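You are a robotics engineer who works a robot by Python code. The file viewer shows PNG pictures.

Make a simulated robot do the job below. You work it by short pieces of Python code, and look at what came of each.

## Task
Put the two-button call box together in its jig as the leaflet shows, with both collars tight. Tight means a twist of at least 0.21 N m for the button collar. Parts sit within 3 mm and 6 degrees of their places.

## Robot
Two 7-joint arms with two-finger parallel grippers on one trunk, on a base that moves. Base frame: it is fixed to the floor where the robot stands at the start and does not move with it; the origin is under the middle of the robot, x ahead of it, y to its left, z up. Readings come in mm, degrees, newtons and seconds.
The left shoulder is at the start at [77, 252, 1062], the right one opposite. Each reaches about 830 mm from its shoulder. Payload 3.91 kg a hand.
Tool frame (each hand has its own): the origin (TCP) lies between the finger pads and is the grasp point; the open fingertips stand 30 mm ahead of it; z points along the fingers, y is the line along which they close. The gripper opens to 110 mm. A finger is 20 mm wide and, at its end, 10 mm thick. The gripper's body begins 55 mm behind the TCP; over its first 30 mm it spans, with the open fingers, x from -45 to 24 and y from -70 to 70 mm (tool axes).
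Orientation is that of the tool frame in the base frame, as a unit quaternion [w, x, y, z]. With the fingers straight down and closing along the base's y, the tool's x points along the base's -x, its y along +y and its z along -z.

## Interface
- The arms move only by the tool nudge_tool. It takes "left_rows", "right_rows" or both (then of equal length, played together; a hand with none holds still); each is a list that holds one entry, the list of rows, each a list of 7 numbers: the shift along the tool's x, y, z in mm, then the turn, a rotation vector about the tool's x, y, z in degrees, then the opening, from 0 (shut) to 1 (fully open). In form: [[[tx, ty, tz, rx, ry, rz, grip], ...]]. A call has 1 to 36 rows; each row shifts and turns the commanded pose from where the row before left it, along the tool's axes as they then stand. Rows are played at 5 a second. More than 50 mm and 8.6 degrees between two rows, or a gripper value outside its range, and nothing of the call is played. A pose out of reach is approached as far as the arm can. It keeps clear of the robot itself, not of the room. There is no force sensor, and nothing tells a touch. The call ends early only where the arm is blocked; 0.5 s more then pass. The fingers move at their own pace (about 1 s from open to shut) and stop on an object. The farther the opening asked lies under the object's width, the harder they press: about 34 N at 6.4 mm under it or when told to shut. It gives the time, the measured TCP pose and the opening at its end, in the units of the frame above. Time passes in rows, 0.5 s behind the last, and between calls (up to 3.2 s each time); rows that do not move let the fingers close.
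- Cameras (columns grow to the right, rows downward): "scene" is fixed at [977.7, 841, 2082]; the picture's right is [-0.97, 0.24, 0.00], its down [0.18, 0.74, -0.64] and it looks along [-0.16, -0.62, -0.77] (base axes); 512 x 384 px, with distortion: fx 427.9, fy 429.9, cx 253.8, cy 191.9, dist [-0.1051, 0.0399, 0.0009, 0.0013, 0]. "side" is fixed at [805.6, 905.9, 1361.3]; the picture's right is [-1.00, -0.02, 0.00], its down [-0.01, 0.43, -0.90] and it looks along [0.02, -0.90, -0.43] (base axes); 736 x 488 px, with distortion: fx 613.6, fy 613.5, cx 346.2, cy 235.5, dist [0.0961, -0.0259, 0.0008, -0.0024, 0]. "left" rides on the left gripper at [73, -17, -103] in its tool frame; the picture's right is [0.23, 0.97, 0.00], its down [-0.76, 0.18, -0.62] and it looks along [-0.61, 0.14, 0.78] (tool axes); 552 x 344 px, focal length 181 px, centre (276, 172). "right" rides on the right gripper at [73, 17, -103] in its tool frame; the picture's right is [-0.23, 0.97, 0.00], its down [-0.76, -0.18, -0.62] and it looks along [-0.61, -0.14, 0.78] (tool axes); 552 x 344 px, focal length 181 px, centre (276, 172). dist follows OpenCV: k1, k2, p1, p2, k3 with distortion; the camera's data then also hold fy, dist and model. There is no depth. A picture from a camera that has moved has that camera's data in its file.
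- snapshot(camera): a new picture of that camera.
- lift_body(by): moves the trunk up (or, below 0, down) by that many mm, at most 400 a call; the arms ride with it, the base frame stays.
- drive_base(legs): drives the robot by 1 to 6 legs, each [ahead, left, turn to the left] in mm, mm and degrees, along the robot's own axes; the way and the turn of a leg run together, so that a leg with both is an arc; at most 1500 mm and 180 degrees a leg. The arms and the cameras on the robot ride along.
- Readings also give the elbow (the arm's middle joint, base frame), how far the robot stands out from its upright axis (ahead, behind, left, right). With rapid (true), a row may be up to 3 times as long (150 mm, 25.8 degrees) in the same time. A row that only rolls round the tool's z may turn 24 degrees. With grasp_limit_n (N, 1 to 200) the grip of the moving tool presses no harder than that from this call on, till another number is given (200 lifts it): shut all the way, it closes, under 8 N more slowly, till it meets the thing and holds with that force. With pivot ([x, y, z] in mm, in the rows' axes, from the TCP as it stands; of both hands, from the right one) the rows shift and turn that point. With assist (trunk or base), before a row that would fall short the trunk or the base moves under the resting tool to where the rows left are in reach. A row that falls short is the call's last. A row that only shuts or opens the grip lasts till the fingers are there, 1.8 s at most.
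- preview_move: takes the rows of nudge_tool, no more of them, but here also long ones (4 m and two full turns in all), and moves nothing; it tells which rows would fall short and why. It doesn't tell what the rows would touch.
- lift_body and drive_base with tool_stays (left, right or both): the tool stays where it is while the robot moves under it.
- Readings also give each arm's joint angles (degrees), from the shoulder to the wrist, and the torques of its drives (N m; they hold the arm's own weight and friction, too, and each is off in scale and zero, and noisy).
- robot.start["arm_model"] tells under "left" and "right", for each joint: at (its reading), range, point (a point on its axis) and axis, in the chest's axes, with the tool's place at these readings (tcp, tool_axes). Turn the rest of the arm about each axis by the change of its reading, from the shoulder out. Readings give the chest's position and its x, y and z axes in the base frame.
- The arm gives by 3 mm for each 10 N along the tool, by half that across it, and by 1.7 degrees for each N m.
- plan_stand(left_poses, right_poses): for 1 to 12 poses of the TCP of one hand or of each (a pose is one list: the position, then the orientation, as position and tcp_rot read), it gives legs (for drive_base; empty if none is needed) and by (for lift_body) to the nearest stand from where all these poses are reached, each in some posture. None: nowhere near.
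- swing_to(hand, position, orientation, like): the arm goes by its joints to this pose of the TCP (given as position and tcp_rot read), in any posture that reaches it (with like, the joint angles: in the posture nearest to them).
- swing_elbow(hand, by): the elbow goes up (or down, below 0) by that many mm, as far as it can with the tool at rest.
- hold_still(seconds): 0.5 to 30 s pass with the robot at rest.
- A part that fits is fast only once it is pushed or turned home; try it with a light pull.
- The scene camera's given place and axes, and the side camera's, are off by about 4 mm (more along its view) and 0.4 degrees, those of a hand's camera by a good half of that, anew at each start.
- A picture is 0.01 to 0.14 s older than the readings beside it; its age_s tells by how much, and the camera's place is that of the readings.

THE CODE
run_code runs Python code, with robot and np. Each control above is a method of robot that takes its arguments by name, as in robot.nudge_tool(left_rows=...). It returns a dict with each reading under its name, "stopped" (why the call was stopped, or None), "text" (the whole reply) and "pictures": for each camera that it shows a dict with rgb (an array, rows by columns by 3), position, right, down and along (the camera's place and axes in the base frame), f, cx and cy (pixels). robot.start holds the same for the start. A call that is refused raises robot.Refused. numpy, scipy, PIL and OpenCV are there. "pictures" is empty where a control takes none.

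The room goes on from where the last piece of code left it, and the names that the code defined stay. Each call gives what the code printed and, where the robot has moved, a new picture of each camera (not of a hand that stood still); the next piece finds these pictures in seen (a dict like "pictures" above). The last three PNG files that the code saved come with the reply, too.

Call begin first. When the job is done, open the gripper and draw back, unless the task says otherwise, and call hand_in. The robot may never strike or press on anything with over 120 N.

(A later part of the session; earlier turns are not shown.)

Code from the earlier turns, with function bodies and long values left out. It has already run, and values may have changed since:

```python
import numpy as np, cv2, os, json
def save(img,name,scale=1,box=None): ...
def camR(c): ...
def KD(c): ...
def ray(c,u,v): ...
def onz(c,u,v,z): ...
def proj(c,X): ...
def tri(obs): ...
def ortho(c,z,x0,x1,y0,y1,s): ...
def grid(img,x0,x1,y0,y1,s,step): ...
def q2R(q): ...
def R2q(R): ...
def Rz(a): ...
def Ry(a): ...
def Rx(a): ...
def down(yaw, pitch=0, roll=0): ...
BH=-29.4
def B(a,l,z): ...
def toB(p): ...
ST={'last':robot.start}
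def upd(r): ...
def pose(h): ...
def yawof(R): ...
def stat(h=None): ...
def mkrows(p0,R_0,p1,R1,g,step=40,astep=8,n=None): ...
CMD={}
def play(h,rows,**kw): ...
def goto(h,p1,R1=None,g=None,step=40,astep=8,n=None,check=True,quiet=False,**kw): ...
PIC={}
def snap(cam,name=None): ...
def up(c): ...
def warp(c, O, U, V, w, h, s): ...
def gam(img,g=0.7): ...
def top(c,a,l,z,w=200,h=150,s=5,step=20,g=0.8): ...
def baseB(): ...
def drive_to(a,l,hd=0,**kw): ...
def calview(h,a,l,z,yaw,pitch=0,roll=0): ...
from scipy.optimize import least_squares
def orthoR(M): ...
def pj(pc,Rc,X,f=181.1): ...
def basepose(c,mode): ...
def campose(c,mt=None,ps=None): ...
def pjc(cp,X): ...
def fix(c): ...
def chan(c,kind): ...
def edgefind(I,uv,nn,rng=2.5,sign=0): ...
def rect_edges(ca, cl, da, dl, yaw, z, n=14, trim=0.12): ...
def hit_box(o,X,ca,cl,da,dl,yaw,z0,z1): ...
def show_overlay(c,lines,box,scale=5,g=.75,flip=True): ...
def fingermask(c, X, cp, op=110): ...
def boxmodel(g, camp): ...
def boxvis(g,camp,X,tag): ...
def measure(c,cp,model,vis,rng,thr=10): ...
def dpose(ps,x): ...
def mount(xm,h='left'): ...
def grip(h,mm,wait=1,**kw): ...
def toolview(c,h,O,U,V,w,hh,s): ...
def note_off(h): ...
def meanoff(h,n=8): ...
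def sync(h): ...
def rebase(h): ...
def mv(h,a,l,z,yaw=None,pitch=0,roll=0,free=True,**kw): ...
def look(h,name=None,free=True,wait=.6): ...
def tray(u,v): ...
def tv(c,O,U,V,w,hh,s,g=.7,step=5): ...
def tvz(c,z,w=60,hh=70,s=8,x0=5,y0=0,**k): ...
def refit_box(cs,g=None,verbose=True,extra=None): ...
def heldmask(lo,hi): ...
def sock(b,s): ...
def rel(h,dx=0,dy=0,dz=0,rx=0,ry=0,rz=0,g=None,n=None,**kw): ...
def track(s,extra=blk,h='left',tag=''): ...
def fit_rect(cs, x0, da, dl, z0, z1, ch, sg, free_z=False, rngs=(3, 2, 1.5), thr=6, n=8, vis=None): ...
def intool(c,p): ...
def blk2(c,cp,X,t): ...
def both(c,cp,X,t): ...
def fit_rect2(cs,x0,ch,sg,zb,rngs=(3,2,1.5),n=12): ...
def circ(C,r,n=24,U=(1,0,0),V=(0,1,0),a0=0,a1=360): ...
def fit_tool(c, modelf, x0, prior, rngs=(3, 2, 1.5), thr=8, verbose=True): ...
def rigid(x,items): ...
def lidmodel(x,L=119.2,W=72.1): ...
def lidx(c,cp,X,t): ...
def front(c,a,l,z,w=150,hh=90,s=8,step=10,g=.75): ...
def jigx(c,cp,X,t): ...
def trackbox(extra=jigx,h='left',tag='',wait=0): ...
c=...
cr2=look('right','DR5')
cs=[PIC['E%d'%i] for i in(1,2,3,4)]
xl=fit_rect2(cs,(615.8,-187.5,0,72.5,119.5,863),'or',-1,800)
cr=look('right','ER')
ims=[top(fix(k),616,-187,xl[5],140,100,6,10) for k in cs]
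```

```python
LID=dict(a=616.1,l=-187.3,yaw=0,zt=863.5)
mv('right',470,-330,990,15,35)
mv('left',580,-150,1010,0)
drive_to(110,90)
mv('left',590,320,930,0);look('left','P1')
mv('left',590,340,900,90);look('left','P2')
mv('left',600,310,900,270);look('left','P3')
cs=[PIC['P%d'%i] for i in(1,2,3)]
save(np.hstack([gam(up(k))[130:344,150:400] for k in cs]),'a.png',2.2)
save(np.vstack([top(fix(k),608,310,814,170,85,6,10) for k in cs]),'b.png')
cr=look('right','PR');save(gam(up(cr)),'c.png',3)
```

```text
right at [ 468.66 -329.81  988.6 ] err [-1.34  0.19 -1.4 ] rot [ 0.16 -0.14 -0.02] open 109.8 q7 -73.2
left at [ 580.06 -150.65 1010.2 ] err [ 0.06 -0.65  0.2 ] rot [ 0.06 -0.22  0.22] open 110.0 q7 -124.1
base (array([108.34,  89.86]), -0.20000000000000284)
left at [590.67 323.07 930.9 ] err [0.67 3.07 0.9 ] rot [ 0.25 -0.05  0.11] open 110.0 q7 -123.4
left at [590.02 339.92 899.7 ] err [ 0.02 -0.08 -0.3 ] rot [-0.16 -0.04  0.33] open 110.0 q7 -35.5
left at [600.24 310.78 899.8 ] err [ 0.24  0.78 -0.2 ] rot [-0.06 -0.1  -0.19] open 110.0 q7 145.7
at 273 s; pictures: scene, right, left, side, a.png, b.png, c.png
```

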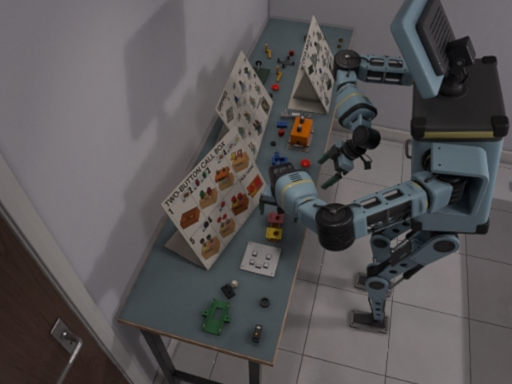

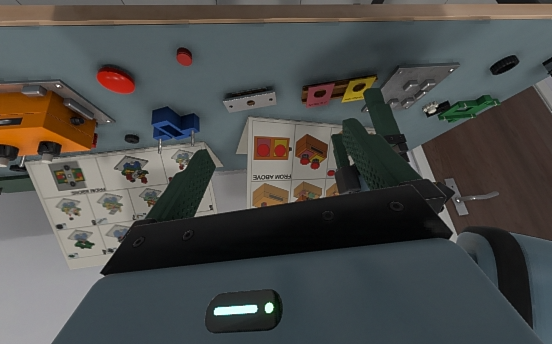

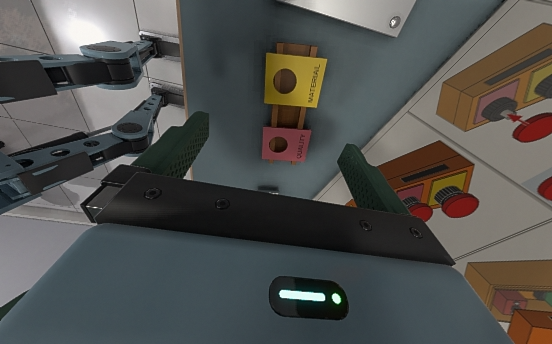

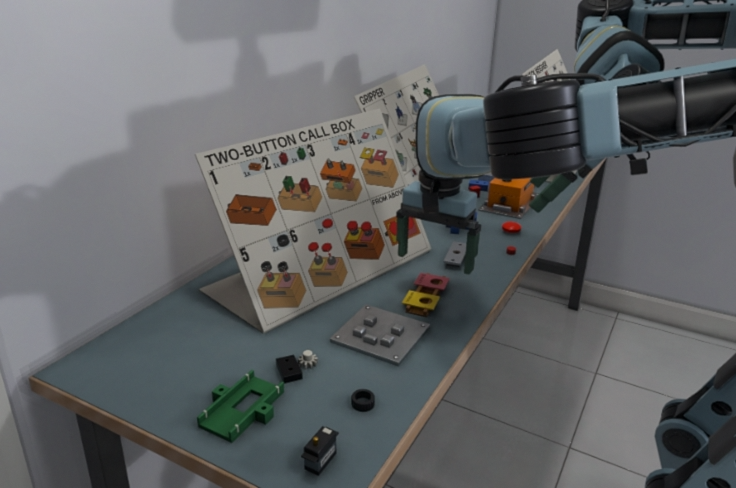

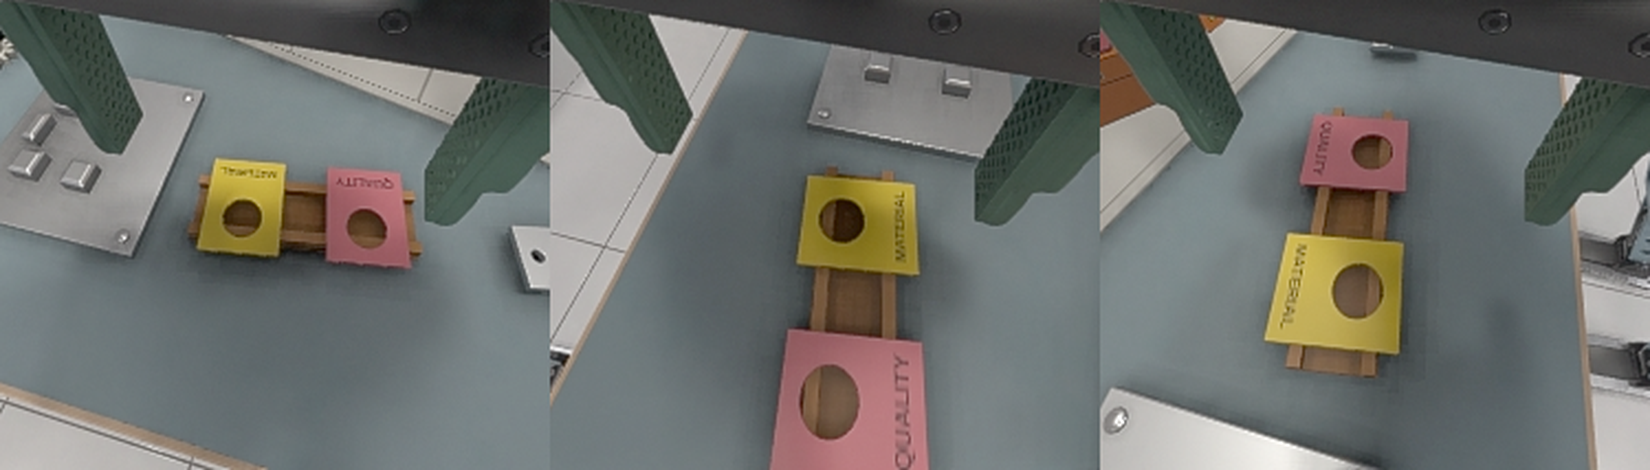

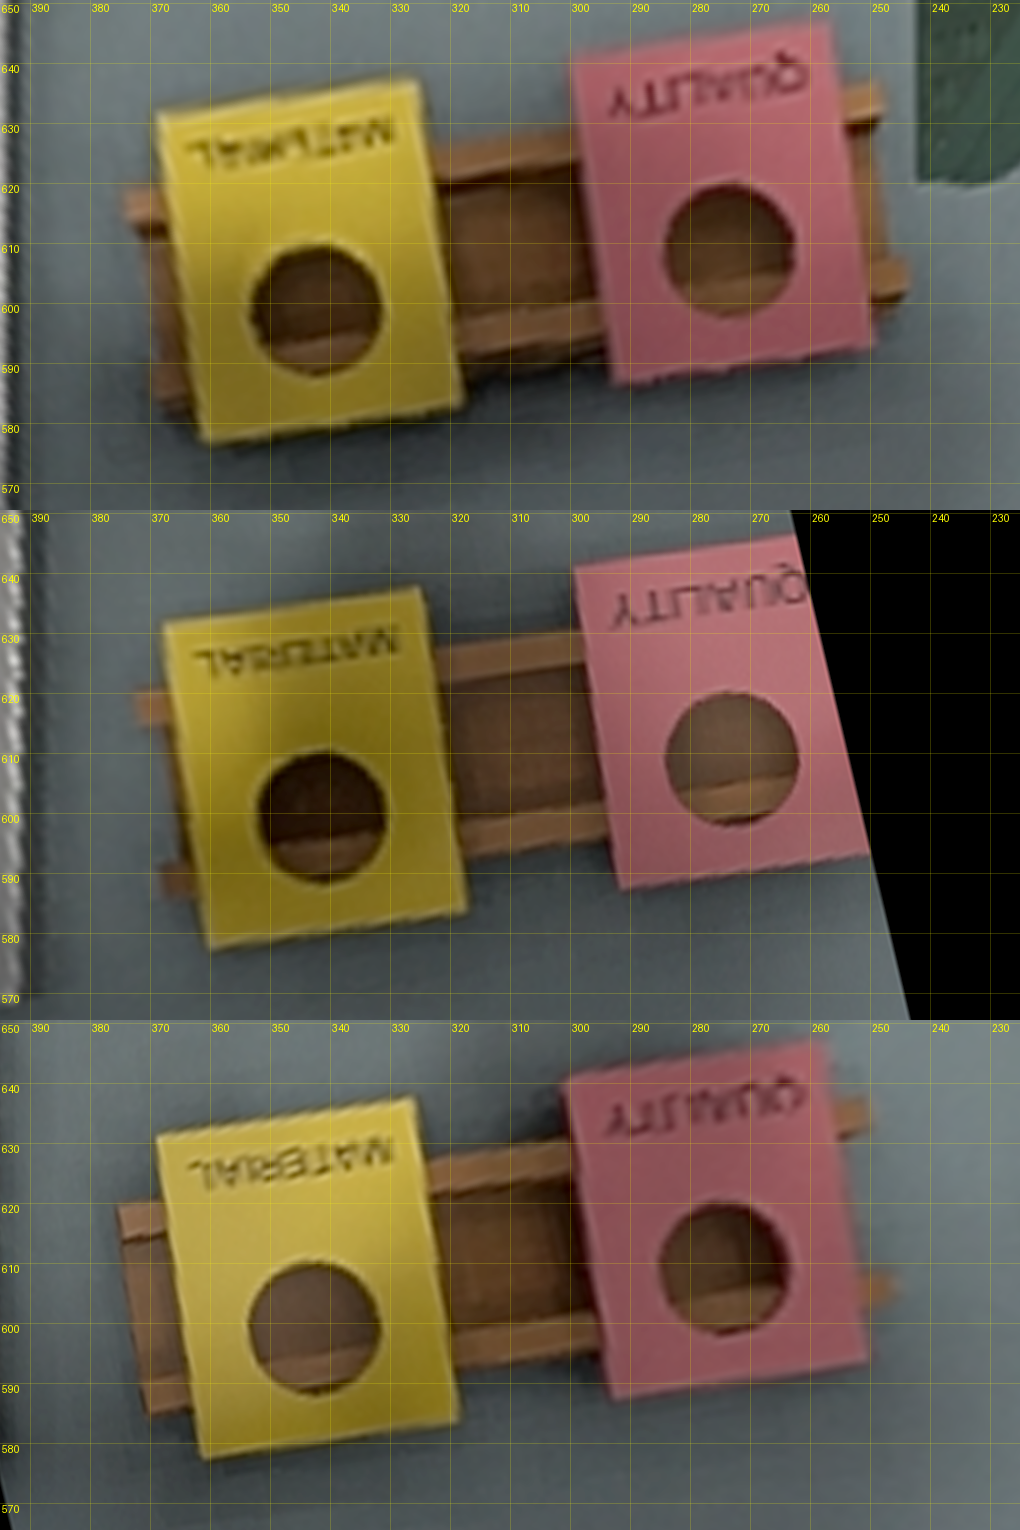

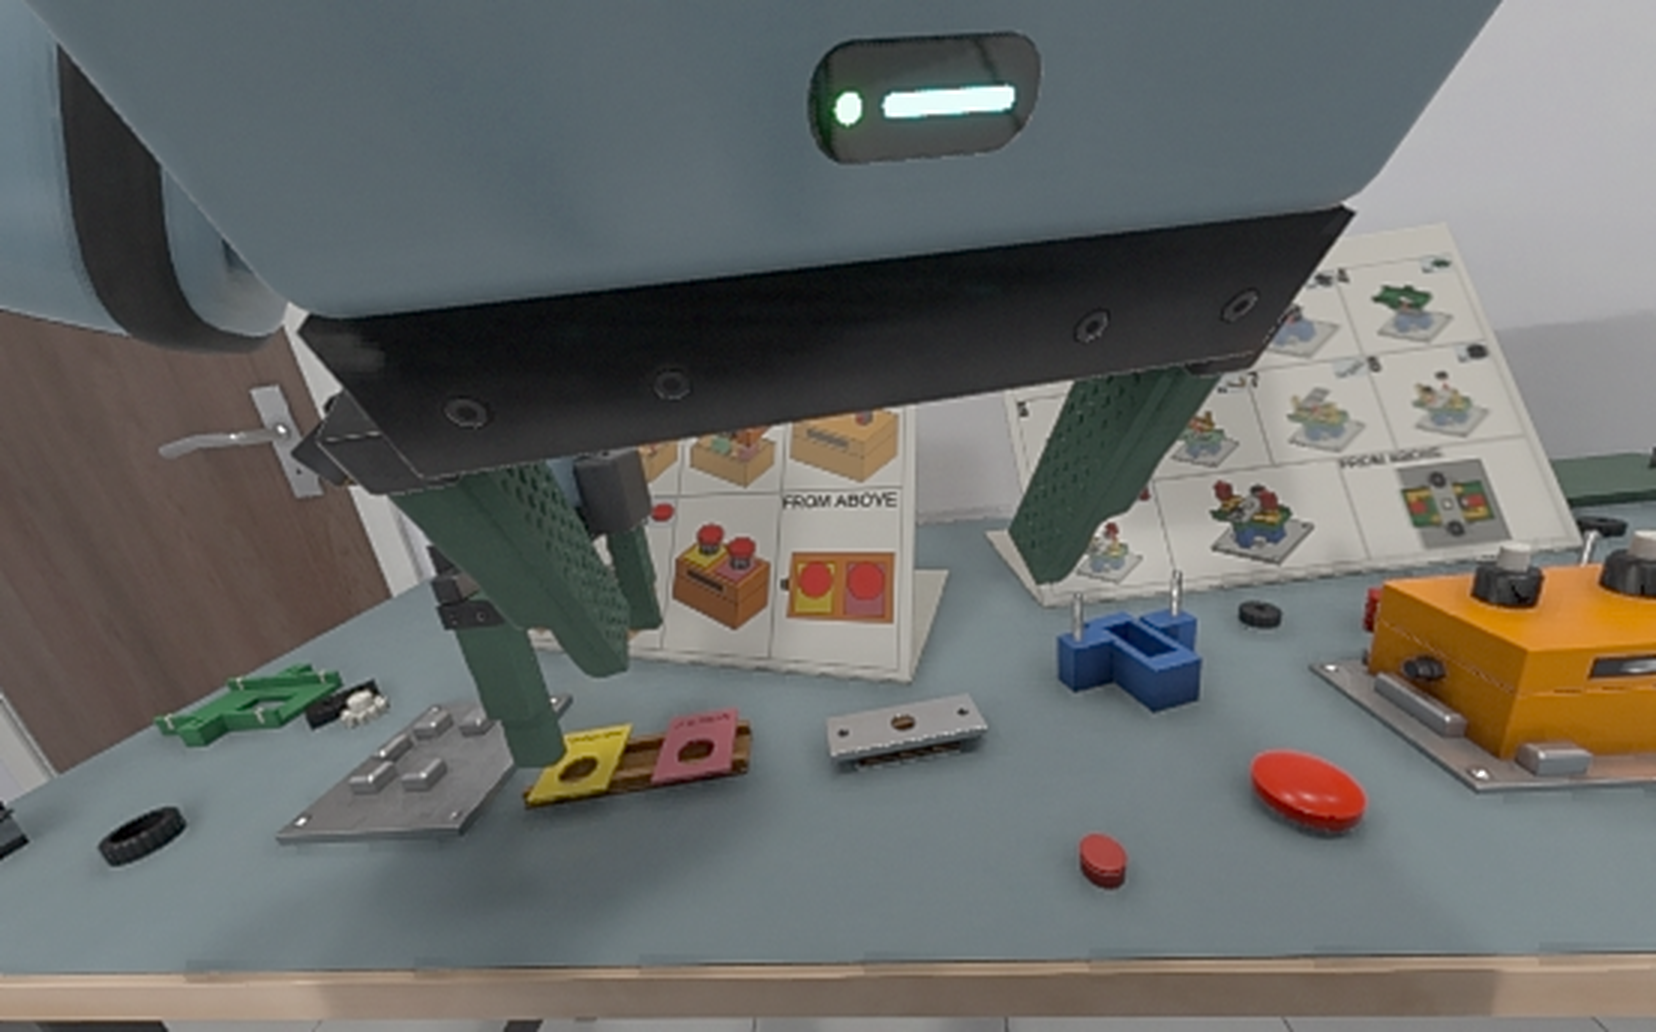

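```python
def fit_world(cs,modelf,x0,prior,rngs=(3,2,1.5),thr=8,vis=None,verbose=True,perview=False):
    # modelf(x,cam_pos,xref) -> items in world
    x0=np.array(x0,float);x=x0.copy();n=len(x);dv=np.zeros((len(cs),3))
    for rng in rngs:
        xr=x.copy();cps=[campose(c) for c in cs]
        Ms=[measure(c,(cp[0]+d,cp[1]),modelf(x,cp[0],xr),(lambda X,t:vis(c,cp,X,t)) if vis else (lambda X,t:np.ones(len(X),bool)),rng,thr) for c,cp,d in zip(cs,cps,dv)]
        def res(y):
            x=y[:n];d=y[n:].reshape(-1,3) if perview else dv
            return np.concatenate([((pjc((cp[0]+dd,cp[1]),X)-q)*nn).sum(1)[ok] for cp,M,dd in zip(cps,Ms,d) for (X,*_),(ok,q,nn) in zip(modelf(x,cp[0],xr),M)]+[(x-x0)/prior*.2,y[n:]/.5*.2])
        so=least_squares(res,np.concatenate([x,dv.ravel()]) if perview else x,loss='cauchy',f_scale=.3,max_nfev=25);x=so.x[:n]
        if perview:dv=so.x[n:].reshape(-1,3)
    if verbose:print('fit',x,'n',len(so.fun)-len(so.x),'med',np.median(np.abs(so.fun)).round(2),dv.round(1).tolist() if perview else '')
    L=[[pjc((cp[0]+dd,cp[1]),X)[ok] for (X,*_),(ok,q,nn) in zip(modelf(x,cp[0],xr),M)] for cp,M,dd in zip(cps,Ms,dv)]
    return x,L
def platemodel(x,camp,xr):
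    a,l,yaw,z,da,dl,ho,hr=x
    it=[(X,n,'rgb',0,'p') for (X,n),(Xr,nr) in zip(rect_edges(a,l,da,dl,yaw,z,10,.1),rect_edges(xr[0],xr[1],xr[4],xr[5],xr[2],xr[3],10,.1))]
    C=B(a,l,z)+Rz(BH+yaw)@[-ho,0,0];X,N=circ(C,hr,24);it.append((X,N,'rgb',0,'h'));return it
xy,_=fit_world(cs,platemodel,(607.5,343.5,7.7,814,54.5,43,7.5,11),np.array([5,5,5,5,2,2,2,2]),perview=True)
xp,_=fit_world(cs,platemodel,(617,275,7.7,814,54.5,43,7.5,11),np.array([5,5,5,5,2,2,2,2]),perview=True)
LG=dict(da=72.0,dl=119.2,sa=6.15,sp=58,nr=10.8,nh=17,sr=5,sh=29)
def arc_toward(C,r,camp,Cr,half,n=12,away=False):
    d=camp-Cr;a0=np.degrees(np.arctan2(d[1],d[0]))+(180 if away else 0);return circ(C,r,n,a0=a0-half,a1=a0+half)
def lidworld(x,camp,xr,g=None,base=(1,1)):
    g=g or LG;a,l,yaw,z=x[:4]
    it=[(X,n,'or',-1,'lid') for (X,n),(Xr,nr) in zip(rect_edges(a,l,g['da'],g['dl'],yaw,z,20,.06),rect_edges(xr[0],xr[1],72,119.2,xr[2],xr[3],20,.06)) if (camp-Xr[0])@nr<-2]
    for s,bs in zip((1,-1),base):
        C=B(a,l,z)+Rz(BH+yaw)@[g['sa'],s*g['sp']/2,0];Cr=B(xr[0]+6,xr[1]+s*29,0)
        if bs: it.append((*arc_toward(C,g['nr'],camp,Cr,70),'R',1,'nb%d'%s))
        it.append((*arc_toward(C+[0,0,g['nh']],g['nr'],camp,Cr,80,16,True),'R',1,'nt%d'%s))
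        it.append((*arc_toward(C+[0,0,g['sh']],g['sr'],camp,Cr,80,10,True),'or' if 0 else 'rgb',0,'st%d'%s))
        it.append((*arc_toward(C+[0,0,g['nh']],g['sr'],camp,Cr,70,8),'lum',-1,'sb%d'%s))
    return it
ce=[PIC['E%d'%i] for i in(1,2,3,4)]
x,L=fit_world(ce,lambda x,c,xr:lidworld(x,c,xr,dict(zip(LG,x[4:]))),[616.1,-187.3,0,863.5]+list(LG.values()),np.array([3,3,2,1,1,1,1,1,1,3,1,3]),perview=True)
print(dict(zip(LG,x[4:].round(2))))
save(np.hstack([show_overlay(ce[i],L[i],(205,10,370,160),5) for i in(1,3)]),'a.png')
```

```text
fit [607.53 343.4    8.15 812.07  55.12  44.07   8.45  11.13] n 192 med 0.09 [[-0.0, -0.3, -0.7], [0.1, 0.0, 0.0], [-0.1, 0.2, 0.6]]
fit [617.47 274.3    8.13 812.2   54.87  43.96   8.46  11.26] n 179 med 0.1 [[-0.1, -0.2, -0.6], [0.2, 0.0, 0.1], [-0.2, 0.2, 0.4]]
fit [ 616.15 -187.04   -0.03  863.42   72.2   119.14    5.94   57.99   10.32   17.88    4.79   30.31] n 603 med 0.11 [[-0.3, 0.0, -0.0], [-0.0, 0.7, 0.6], [0.3, -0.4, -0.4], [0.1, -0.1, -0.1]]
{'da': np.float64(72.2), 'dl': np.float64(119.14), 'sa': np.float64(5.94), 'sp': np.float64(57.99), 'nr': np.float64(10.32), 'nh': np.float64(17.88), 'sr': np.float64(4.79), 'sh': np.float64(30.31)}
at 273 s; pictures: a.png
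```

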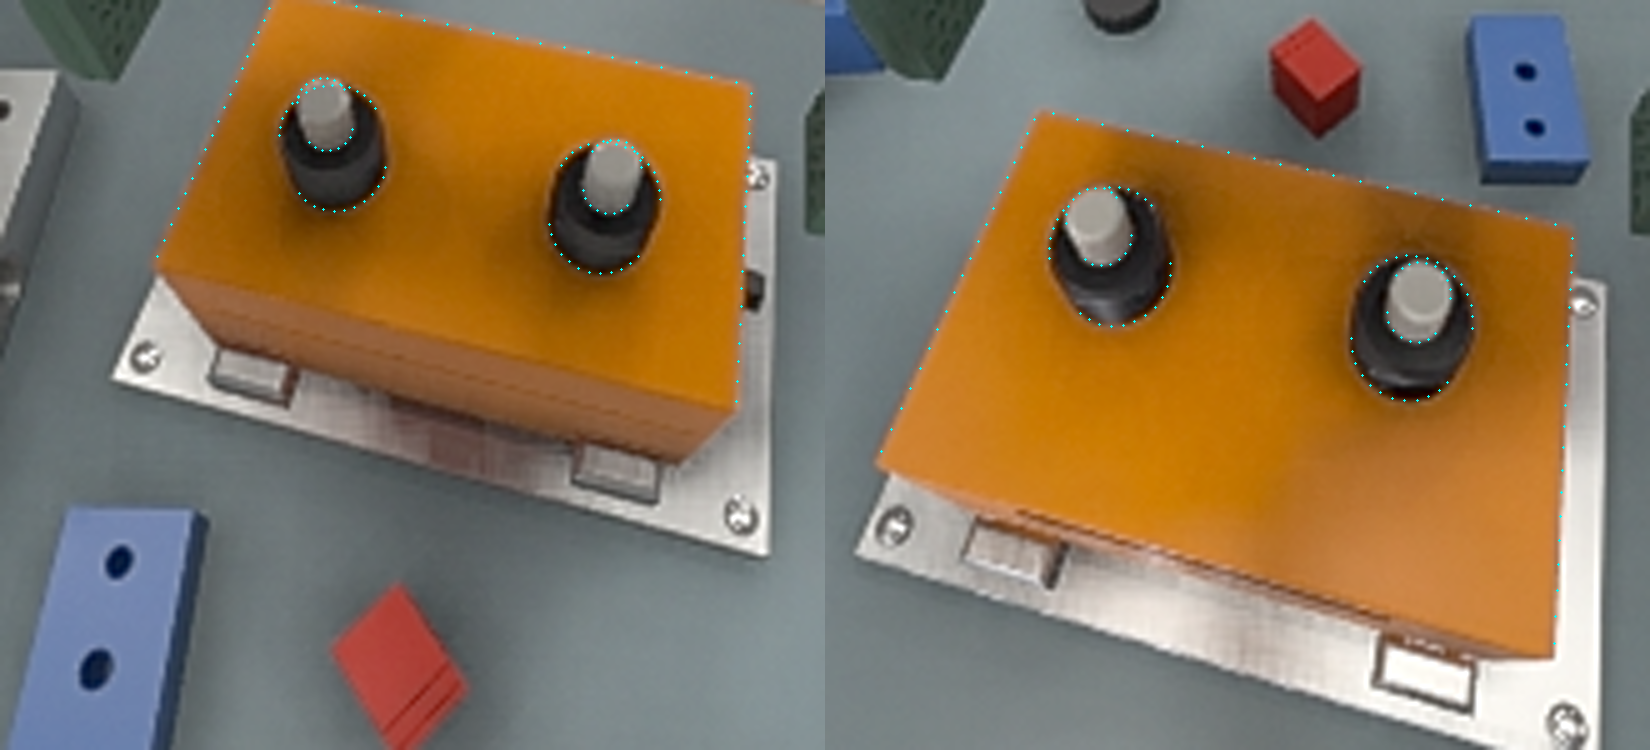

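```python
LG=dict(zip(LG,[float(v) for v in x[4:]]));LID=dict(a=x[0],l=x[1],yaw=x[2],zt=x[3])
def pick_plate(xq):
    mv('left',xq[0],xq[1],880,xq[2]+90,g=68/110)
    c=look('left');x,_=fit_world([c],platemodel,xq,np.array([3,3,2,.7,.01,.01,.01,.01]))
    st=intool(c,B(x[0],x[1],x[3]));dy=x[2]+90-(yawof(c['use'][1])-BH);print(st,dy)
    rel('left',st[0]-.3,st[1]-.2,st[2]-25,rz=-dy,step=15)
    c=look('left');x,_=fit_world([c],platemodel,xq,np.array([3,3,2,2,.01,.01,.01,.01]));print(intool(c,B(x[0],x[1],x[3])))
    grip('left',0,grasp_limit_n=15)
    upd(robot.hold_still(seconds=.6))
    rel('left',0,0,-40,step=10)
    return c,look('left')
def platetool(x):
    t=np.linspace(-.9,.9,14);o=0*t;it=[]
    for sx in(1,-1): it.append((np.stack([o+sx*22.03,t*27.5,o],1),np.array([sx,0,0.]),'rgb',0,'e'))
    for sy in(1,-1): it.append((np.stack([t*22,o+sy*27.5,o],1),np.array([0,sy,0.]),'rgb',0,'s'))
    X,N=circ([0,8.45,0],11.2,28);it.append((X,N,'rgb',0,'h'))
    return rigid(x,it)
c0,c=pick_plate(xy)
xh,L=fit_tool(c,platetool,[0.3,0.2,25,0,0,0],np.array([2,2,2,2,2,2]))
save(show_overlay(c,L,(190,50,390,210),6),'a.png')
print(c['op'])
```

```text
left at [607.85 343.31 880.3 ] err [ 0.32 -0.09  0.3 ] rot [-0.2  -0.16 -0.2 ] open 67.4 q7 -31.3
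fit [607.88 342.57   8.13 812.49  55.12  44.07   8.45  11.13] n 64 med 0.06 
[ 0.67 -0.23 67.59] -0.07853404589501167
fit [608.67 342.76   8.18 812.54  55.12  44.07   8.45  11.13] n 64 med 0.08 
[ 0.83 -0.58 26.05]
left opening 54.5
in tool [ 1.56 -0.24 25.46  2.11  0.11  1.06] n 69 med 0.15
54.6
at 284 s; pictures: scene, left, side, a.png
```

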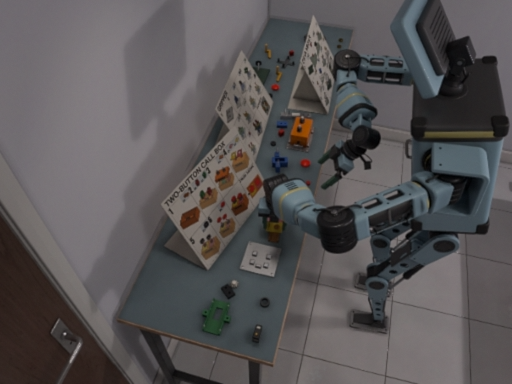

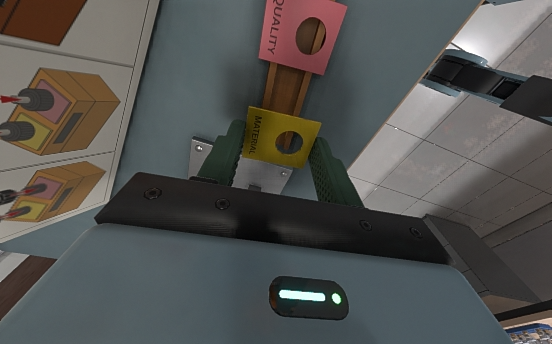

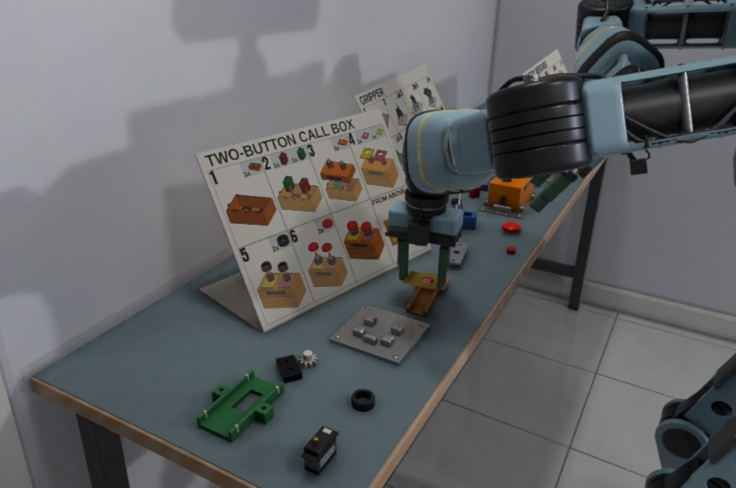

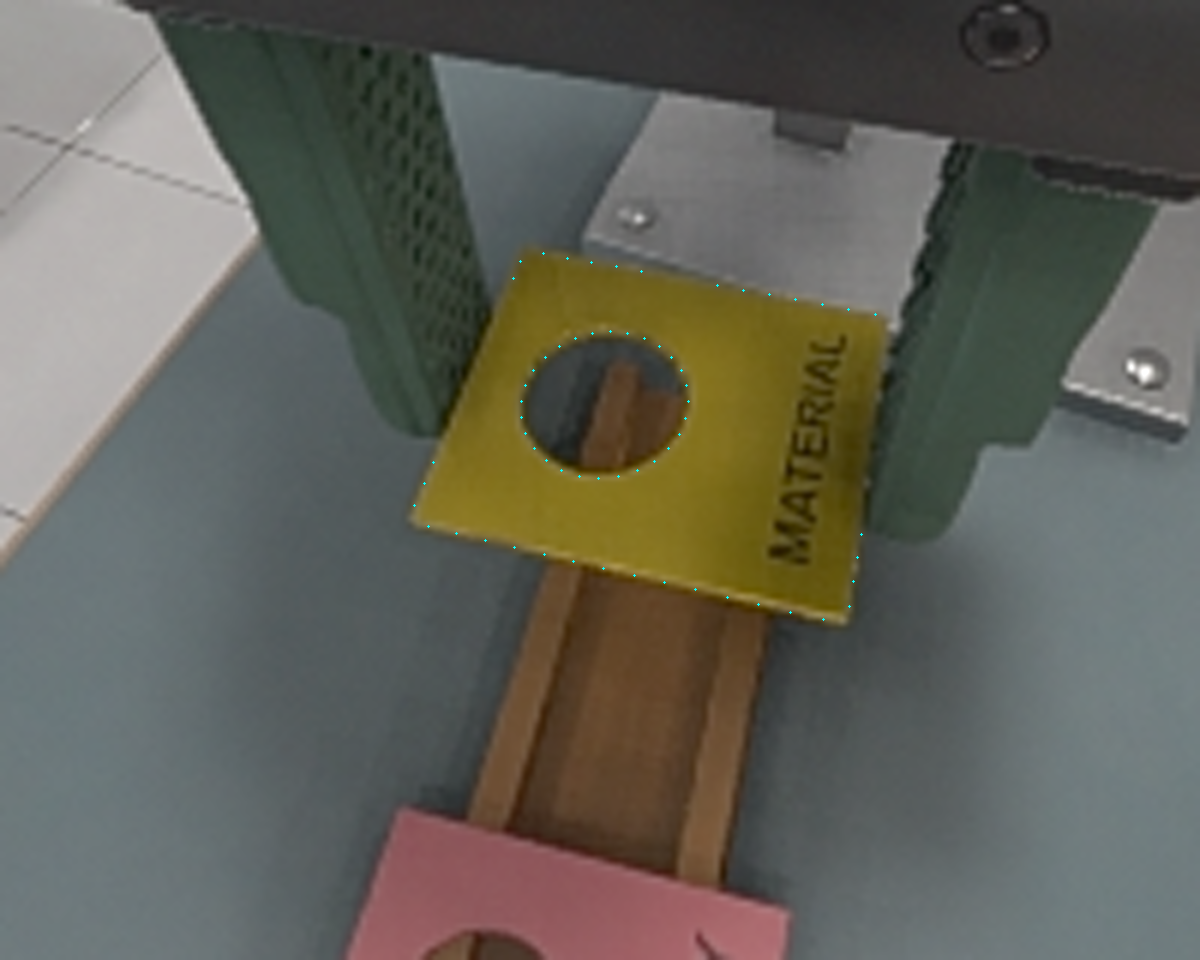

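```python
mv('left',580,320,980,180)
mv('left',580,320,990,271)
drive_to(110,-410)
mv('right',485,-235,900,15,50)
mv('left',613.9,-159.4,935,271)
def tracklid(s,held=None,h='left',tag='',base=(1,1),wait=0,rngs=(3,2,1.5),vis2=None,zrel=0):
    global LIDL
    c=look(h,'last',wait=wait)
    def vis(c,cp,X,t):
        v=np.ones(len(X),bool)
        if held is not None: v&=held(c,cp,X,t)
        if vis2 is not None: v&=vis2(c,cp,X,t)
        return v
    x,L=fit_world([c],lambda x,cp,xr:lidworld(x,cp,xr,base=base),[LID['a'],LID['l'],LID['yaw'],LID['zt']],np.array([4,4,2,2]),vis=vis,verbose=False,rngs=rngs);LIDL=L[0]
    N=B(x[0],x[1],x[3]+zrel)+Rz(BH+x[2])@[LG['sa'],s*LG['sp']/2,0];st=intool(c,N)
    print(tag,'cmd',toB(CMD[h][0]),'meas',toB(c['tcp'][0]),'neck in tool',st,'dyaw %.2f'%((x[2]-(yawof(c['use'][1])-BH)+45)%90-45),'n',sum(len(k) for k in L[0]),'tq',ST['last'][h+'_joint torques'],'op',c['op']);return c,x,st
plm=heldmask((-23,-30,23),(26,30,28))
c,x,st=tracklid(1,plm,wait=.6)
xh,L=fit_tool(c,platetool,xh,np.array([2,2,2,2,2,2]))
save(show_overlay(c,L+LIDL,(190,10,390,210),6),'a.png')
```

```text
left at [579.4  321.08 981.2 ] err [-0.6   1.08  1.2 ] rot [-0.05 -0.25  0.08] open 54.6 q7 58.3
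left at [579.32 321.84 989.8 ] err [-0.68  1.84 -0.2 ] rot [-0.06 -0.1   0.15] open 54.6 q7 149.1
base (array([ 112.  , -408.19]), -0.10000000000000142)
right at [ 485.62 -234.62  900.4 ] err [0.62 0.38 0.4 ] rot [-0.13 -0.03  0.01] open 109.8 q7 -65.9
left at [ 612.48 -158.89  934.3 ] err [-1.42  0.51 -0.7 ] rot [ 0.04 -0.16 -0.26] open 54.6 q7 141.8
 cmd [ 613.19 -159.15  934.65] meas [ 612.34 -158.86  934.3 ] neck in tool [ 1.71  8.81 70.79] dyaw -0.67 n 27 tq [17.01, -0.65, 10.93, -0.4, 0.04, 0.09, 0.04] op 54.6
in tool [ 1.22 -0.27 25.54  0.16 -1.05  0.45] n 67 med 0.16
at 298 s; pictures: scene, right, left, side, a.png
```

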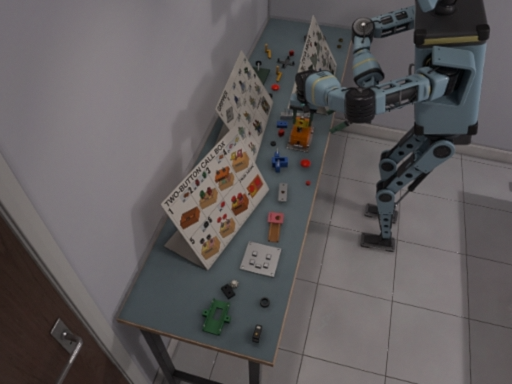

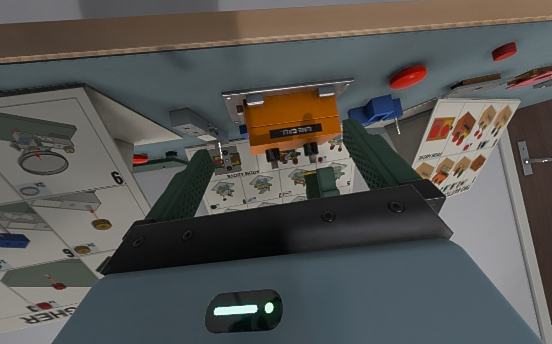

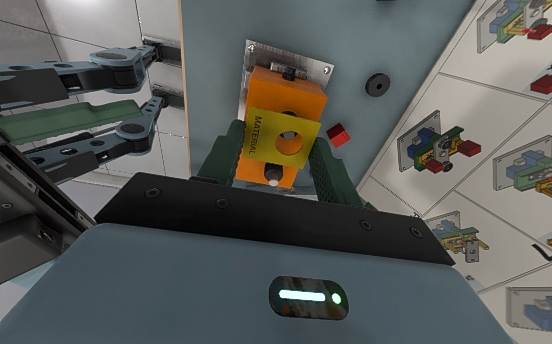

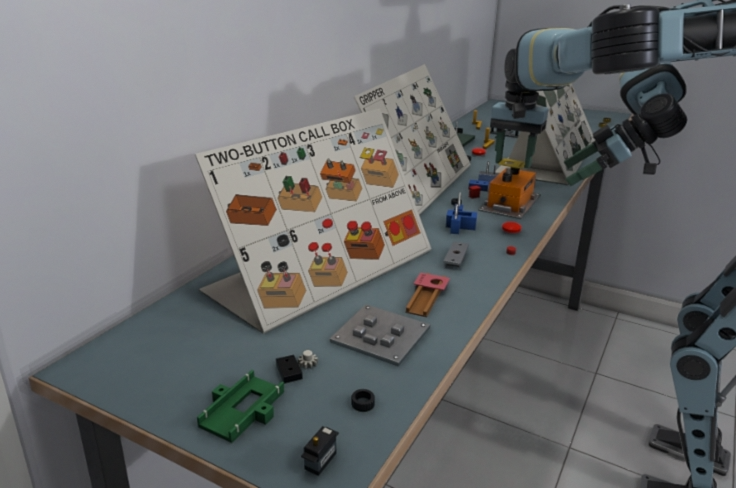

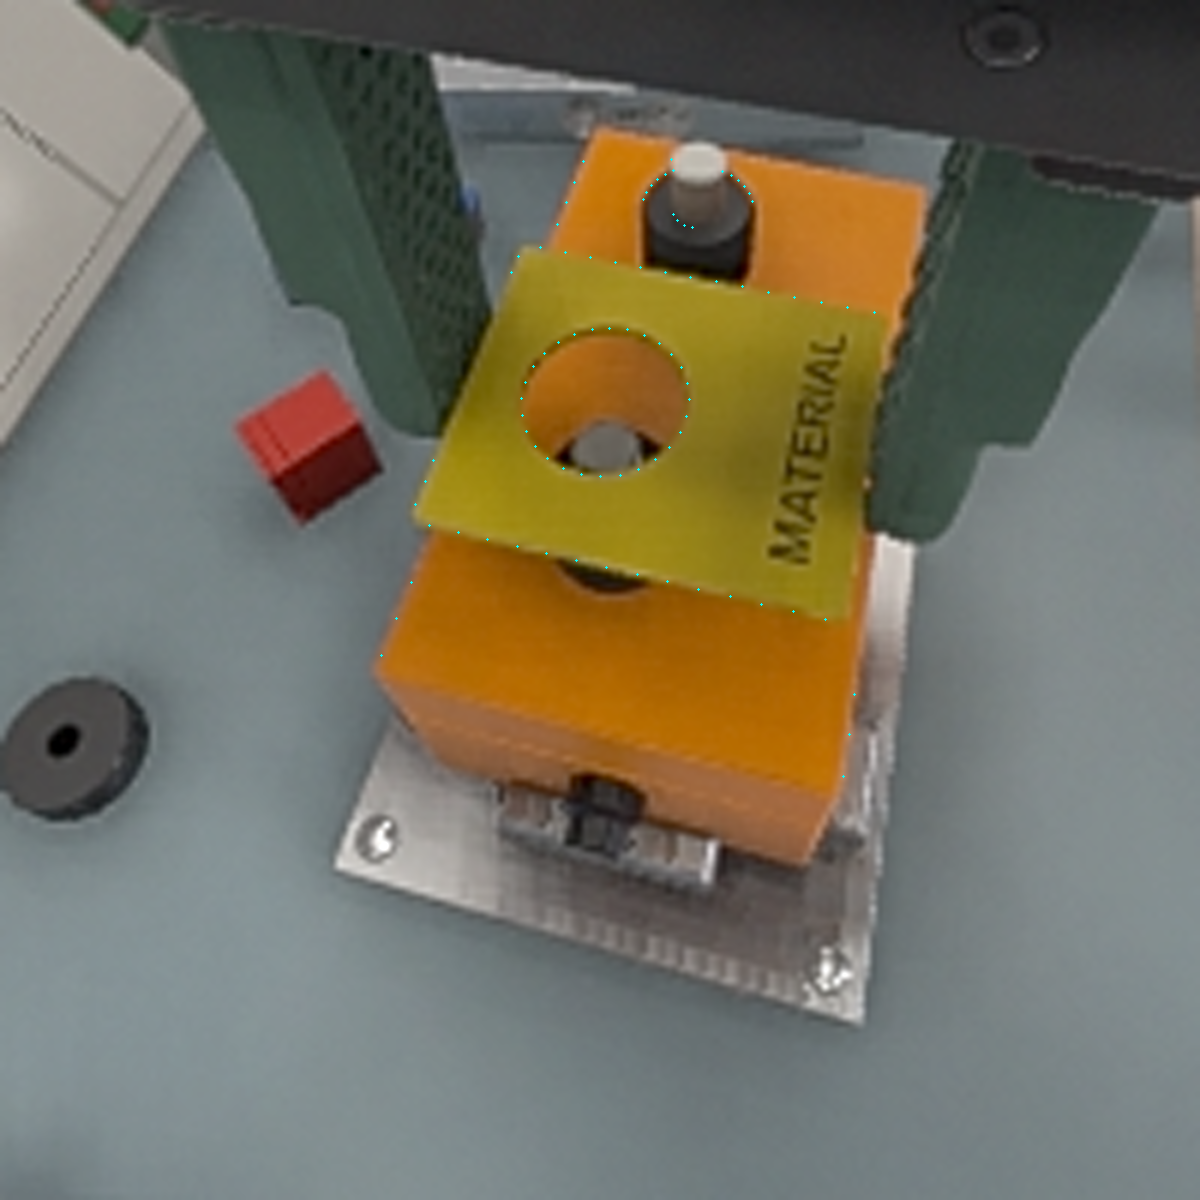

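```python
rel('left',0.5,0.6,23.5,step=10)
c,x,st=tracklid(1,plm,wait=.6)
xh,L=fit_tool(c,platetool,xh,np.array([2,2,2,2,2,2]))
save(np.hstack([tvz(c,26,w=70,hh=70,s=10,x0=2,y0=3),tvz(c,st[2]-17.9,w=70,hh=70,s=10,x0=2,y0=3)]),'a.png')
cr=look('right');save(front(cr,622,-170,880,w=100,s=10,hh=60),'b.png')
```

```text
cmd [ 613.81 -158.63  911.15] meas [ 612.97 -158.74  910.7 ] neck in tool [-0.12  8.19 46.9 ] dyaw -0.61 n 32 tq [17.67, 0.24, 10.68, 0.0, -0.13, 0.08, 0.15] op 54.6
in tool [ 1.15 -0.1  25.7   0.11 -1.04  0.26] n 68 med 0.14
at 300 s; pictures: scene, left, side, a.png, b.png
```

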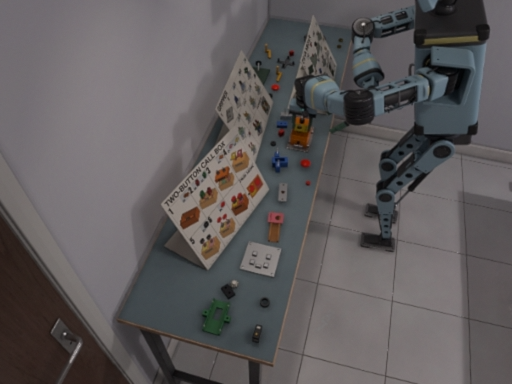

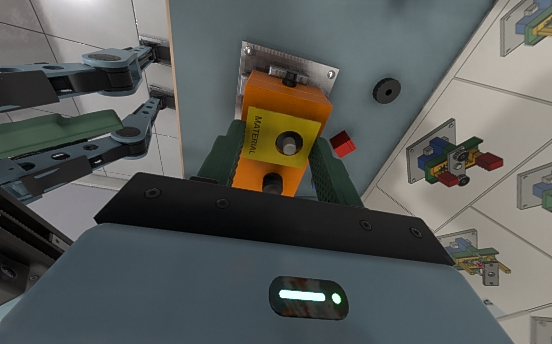

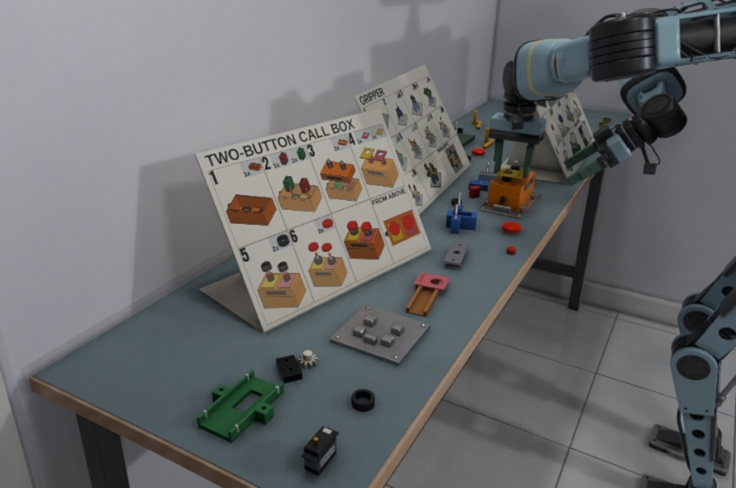

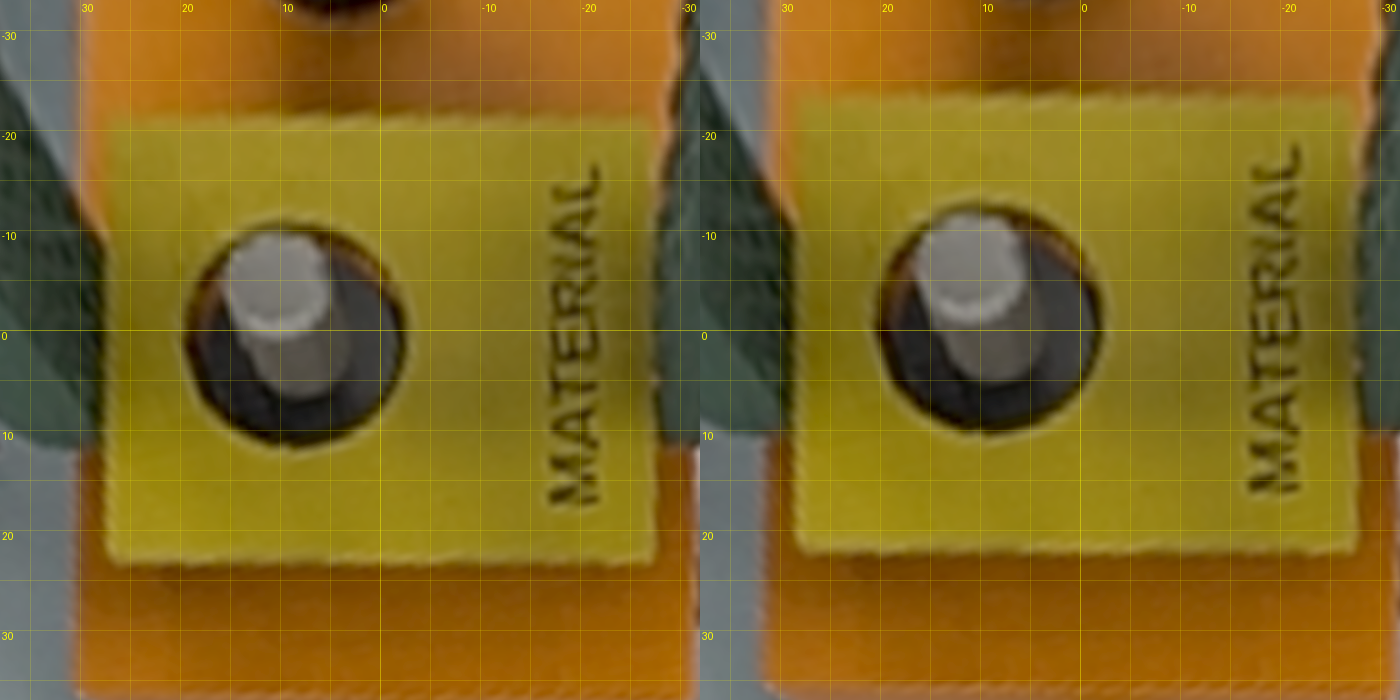

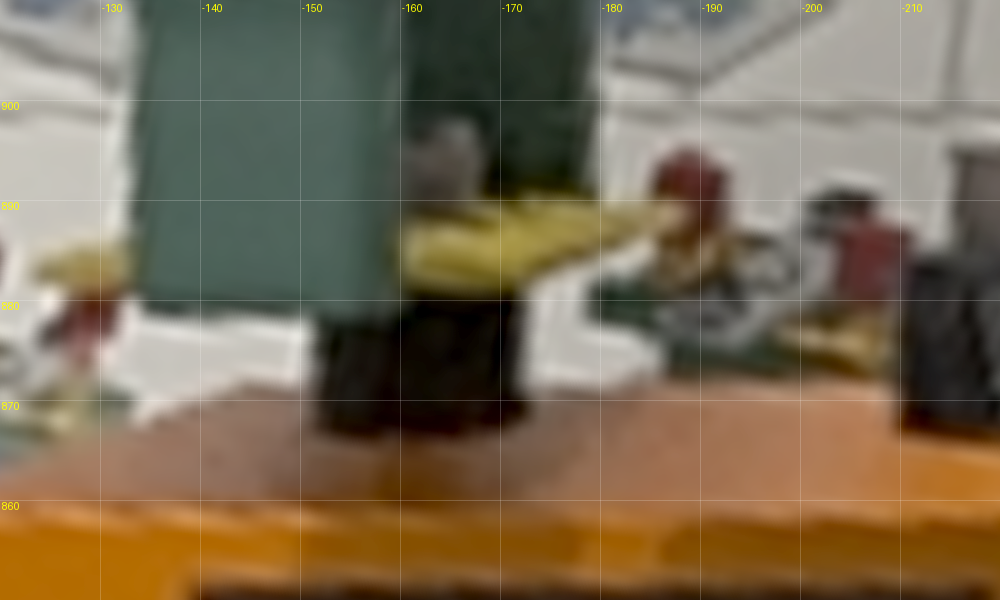

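```python
rel('left',-0.4,0,2.5)
for dz in(0,3,5,4.5):
    if dz: rel('left',0,0,dz,step=2)
    c,x,st=tracklid(1,plm);xh,L=fit_tool(c,platetool,xh,np.array([2,2,2,2,2,2]))
save(np.hstack([tvz(c,26,w=80,hh=80,s=9,x0=2,y0=3),tvz(c,st[2],w=80,hh=80,s=9,x0=2,y0=3)]),'a.png')
cr=look('right');save(front(cr,590,-170,875,w=100,s=10,hh=60),'b.png')
```

```text
cmd [ 613.82 -159.03  908.65] meas [ 614.14 -158.99  910.3 ] neck in tool [ 0.45  7.9  44.52] dyaw -0.55 n 31 tq [17.05, -0.21, 11.07, -0.11, -0.18, 0.0, 0.06] op 54.6
in tool [ 1.13 -0.11 25.71 -0.01 -1.18  0.26] n 68 med 0.14
 cmd [ 613.83 -159.03  905.65] meas [ 613.64 -157.9   905.5 ] neck in tool [ 0.52  7.74 41.24] dyaw -0.49 n 34 tq [17.5, 0.24, 10.65, 0.0, -0.16, 0.03, 0.02] op 54.6
in tool [ 1.14 -0.15 25.68  0.08 -1.    0.37] n 67 med 0.13
 cmd [ 613.84 -159.03  900.65] meas [ 613.49 -158.44  899.5 ] neck in tool [ 0.37  8.09 36.37] dyaw -0.56 n 50 tq [17.17, -0.65, 10.64, 0.42, -0.07, -0.02, 0.12] op 54.6
in tool [ 1.12 -0.13 25.7   0.07 -0.88  0.24] n 64 med 0.13
 cmd [ 613.84 -159.02  896.15] meas [ 614.11 -158.32  896.3 ] neck in tool [ 0.44  8.22 31.82] dyaw -0.62 n 43 tq [16.97, -0.21, 10.52, 0.44, -0.18, 0.05, 0.06] op 54.6
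in tool [ 0.8  -0.03 25.92 -0.13 -0.38  0.03] n 64 med 0.1
at 304 s; pictures: scene, left, side, a.png, b.png
```

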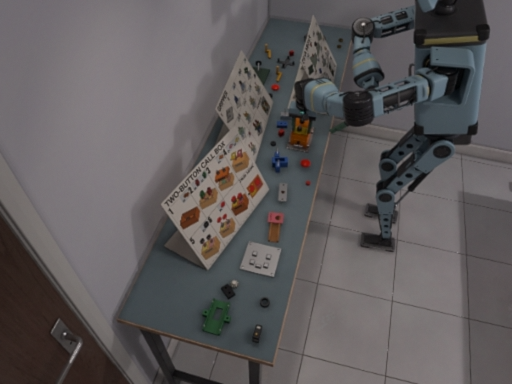

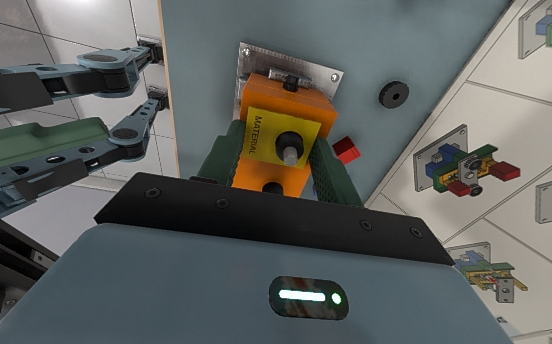

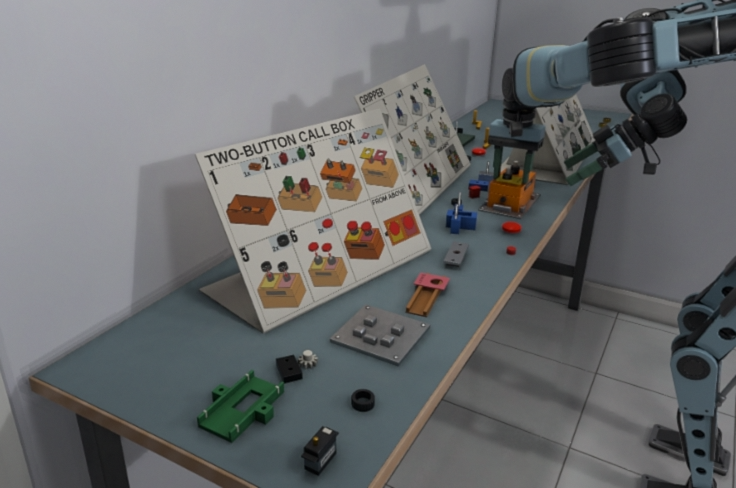

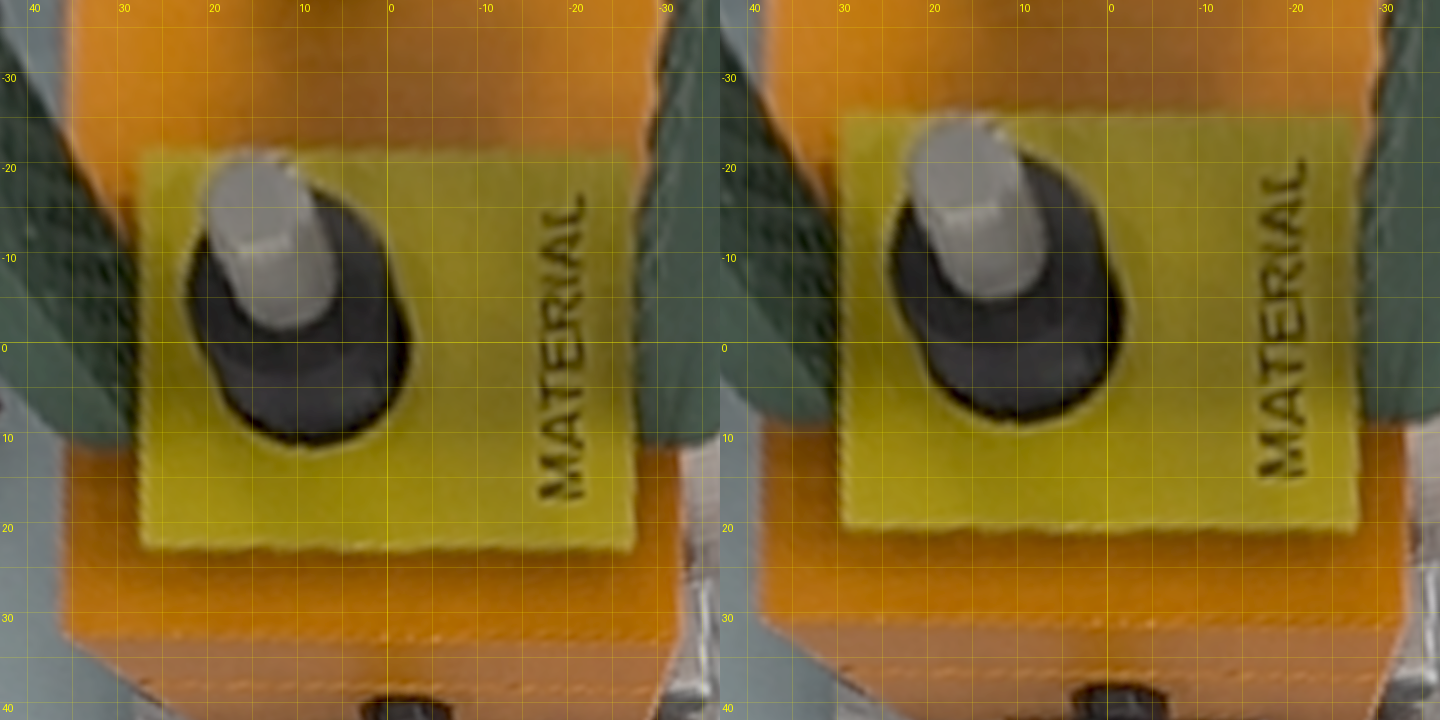

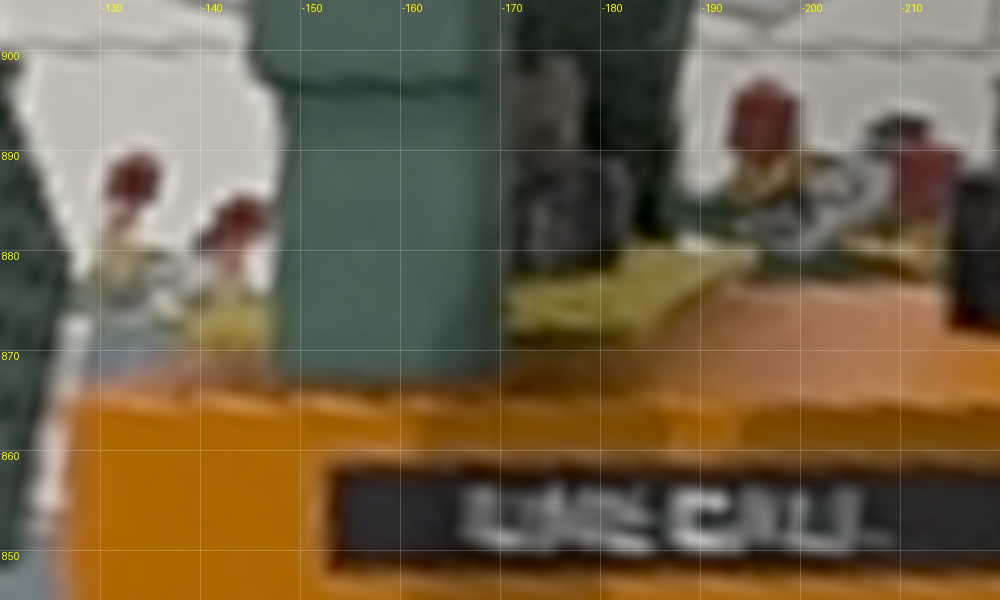

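```python
rel('left',0,0,1.5,rz=0.5)
grip('left',61)
upd(robot.hold_still(seconds=.5))
rel('left',0,0,-50,step=15)
mv('left',622,-175,950,270,g=1)
c,x,st=tracklid(1,wait=.6,base=(0,1))
xq,_=fit_world([c],platemodel,(613.6,-158,180,864.7,55.1,44.05,8.45,11.15),np.array([3,3,5,1,.01,.01,.01,.01]));print(x)
save(top(fix(c),616,-187,865,140,100,9,10),'a.png')
```

```text
left opening 61.5
left at [ 623.34 -174.7   949.5 ] err [ 1.34  0.3  -0.5 ] rot [-0.34  0.33  0.17] open 110.3 q7 141.9
 cmd [ 622.45 -174.9   949.83] meas [ 623.49 -174.96  949.5 ] neck in tool [16.43  0.05 85.76] dyaw -0.22 n 139 tq [17.31, -0.91, 10.73, 0.2, -0.03, 0.05, 0.08] op 110.3
fit [ 614.32 -159.01  180.59  865.54   55.1    44.05    8.45   11.15] n 56 med 0.07 
[ 616.65 -187.82   -0.1   863.85]
at 308 s; pictures: scene, left, side, a.png
```

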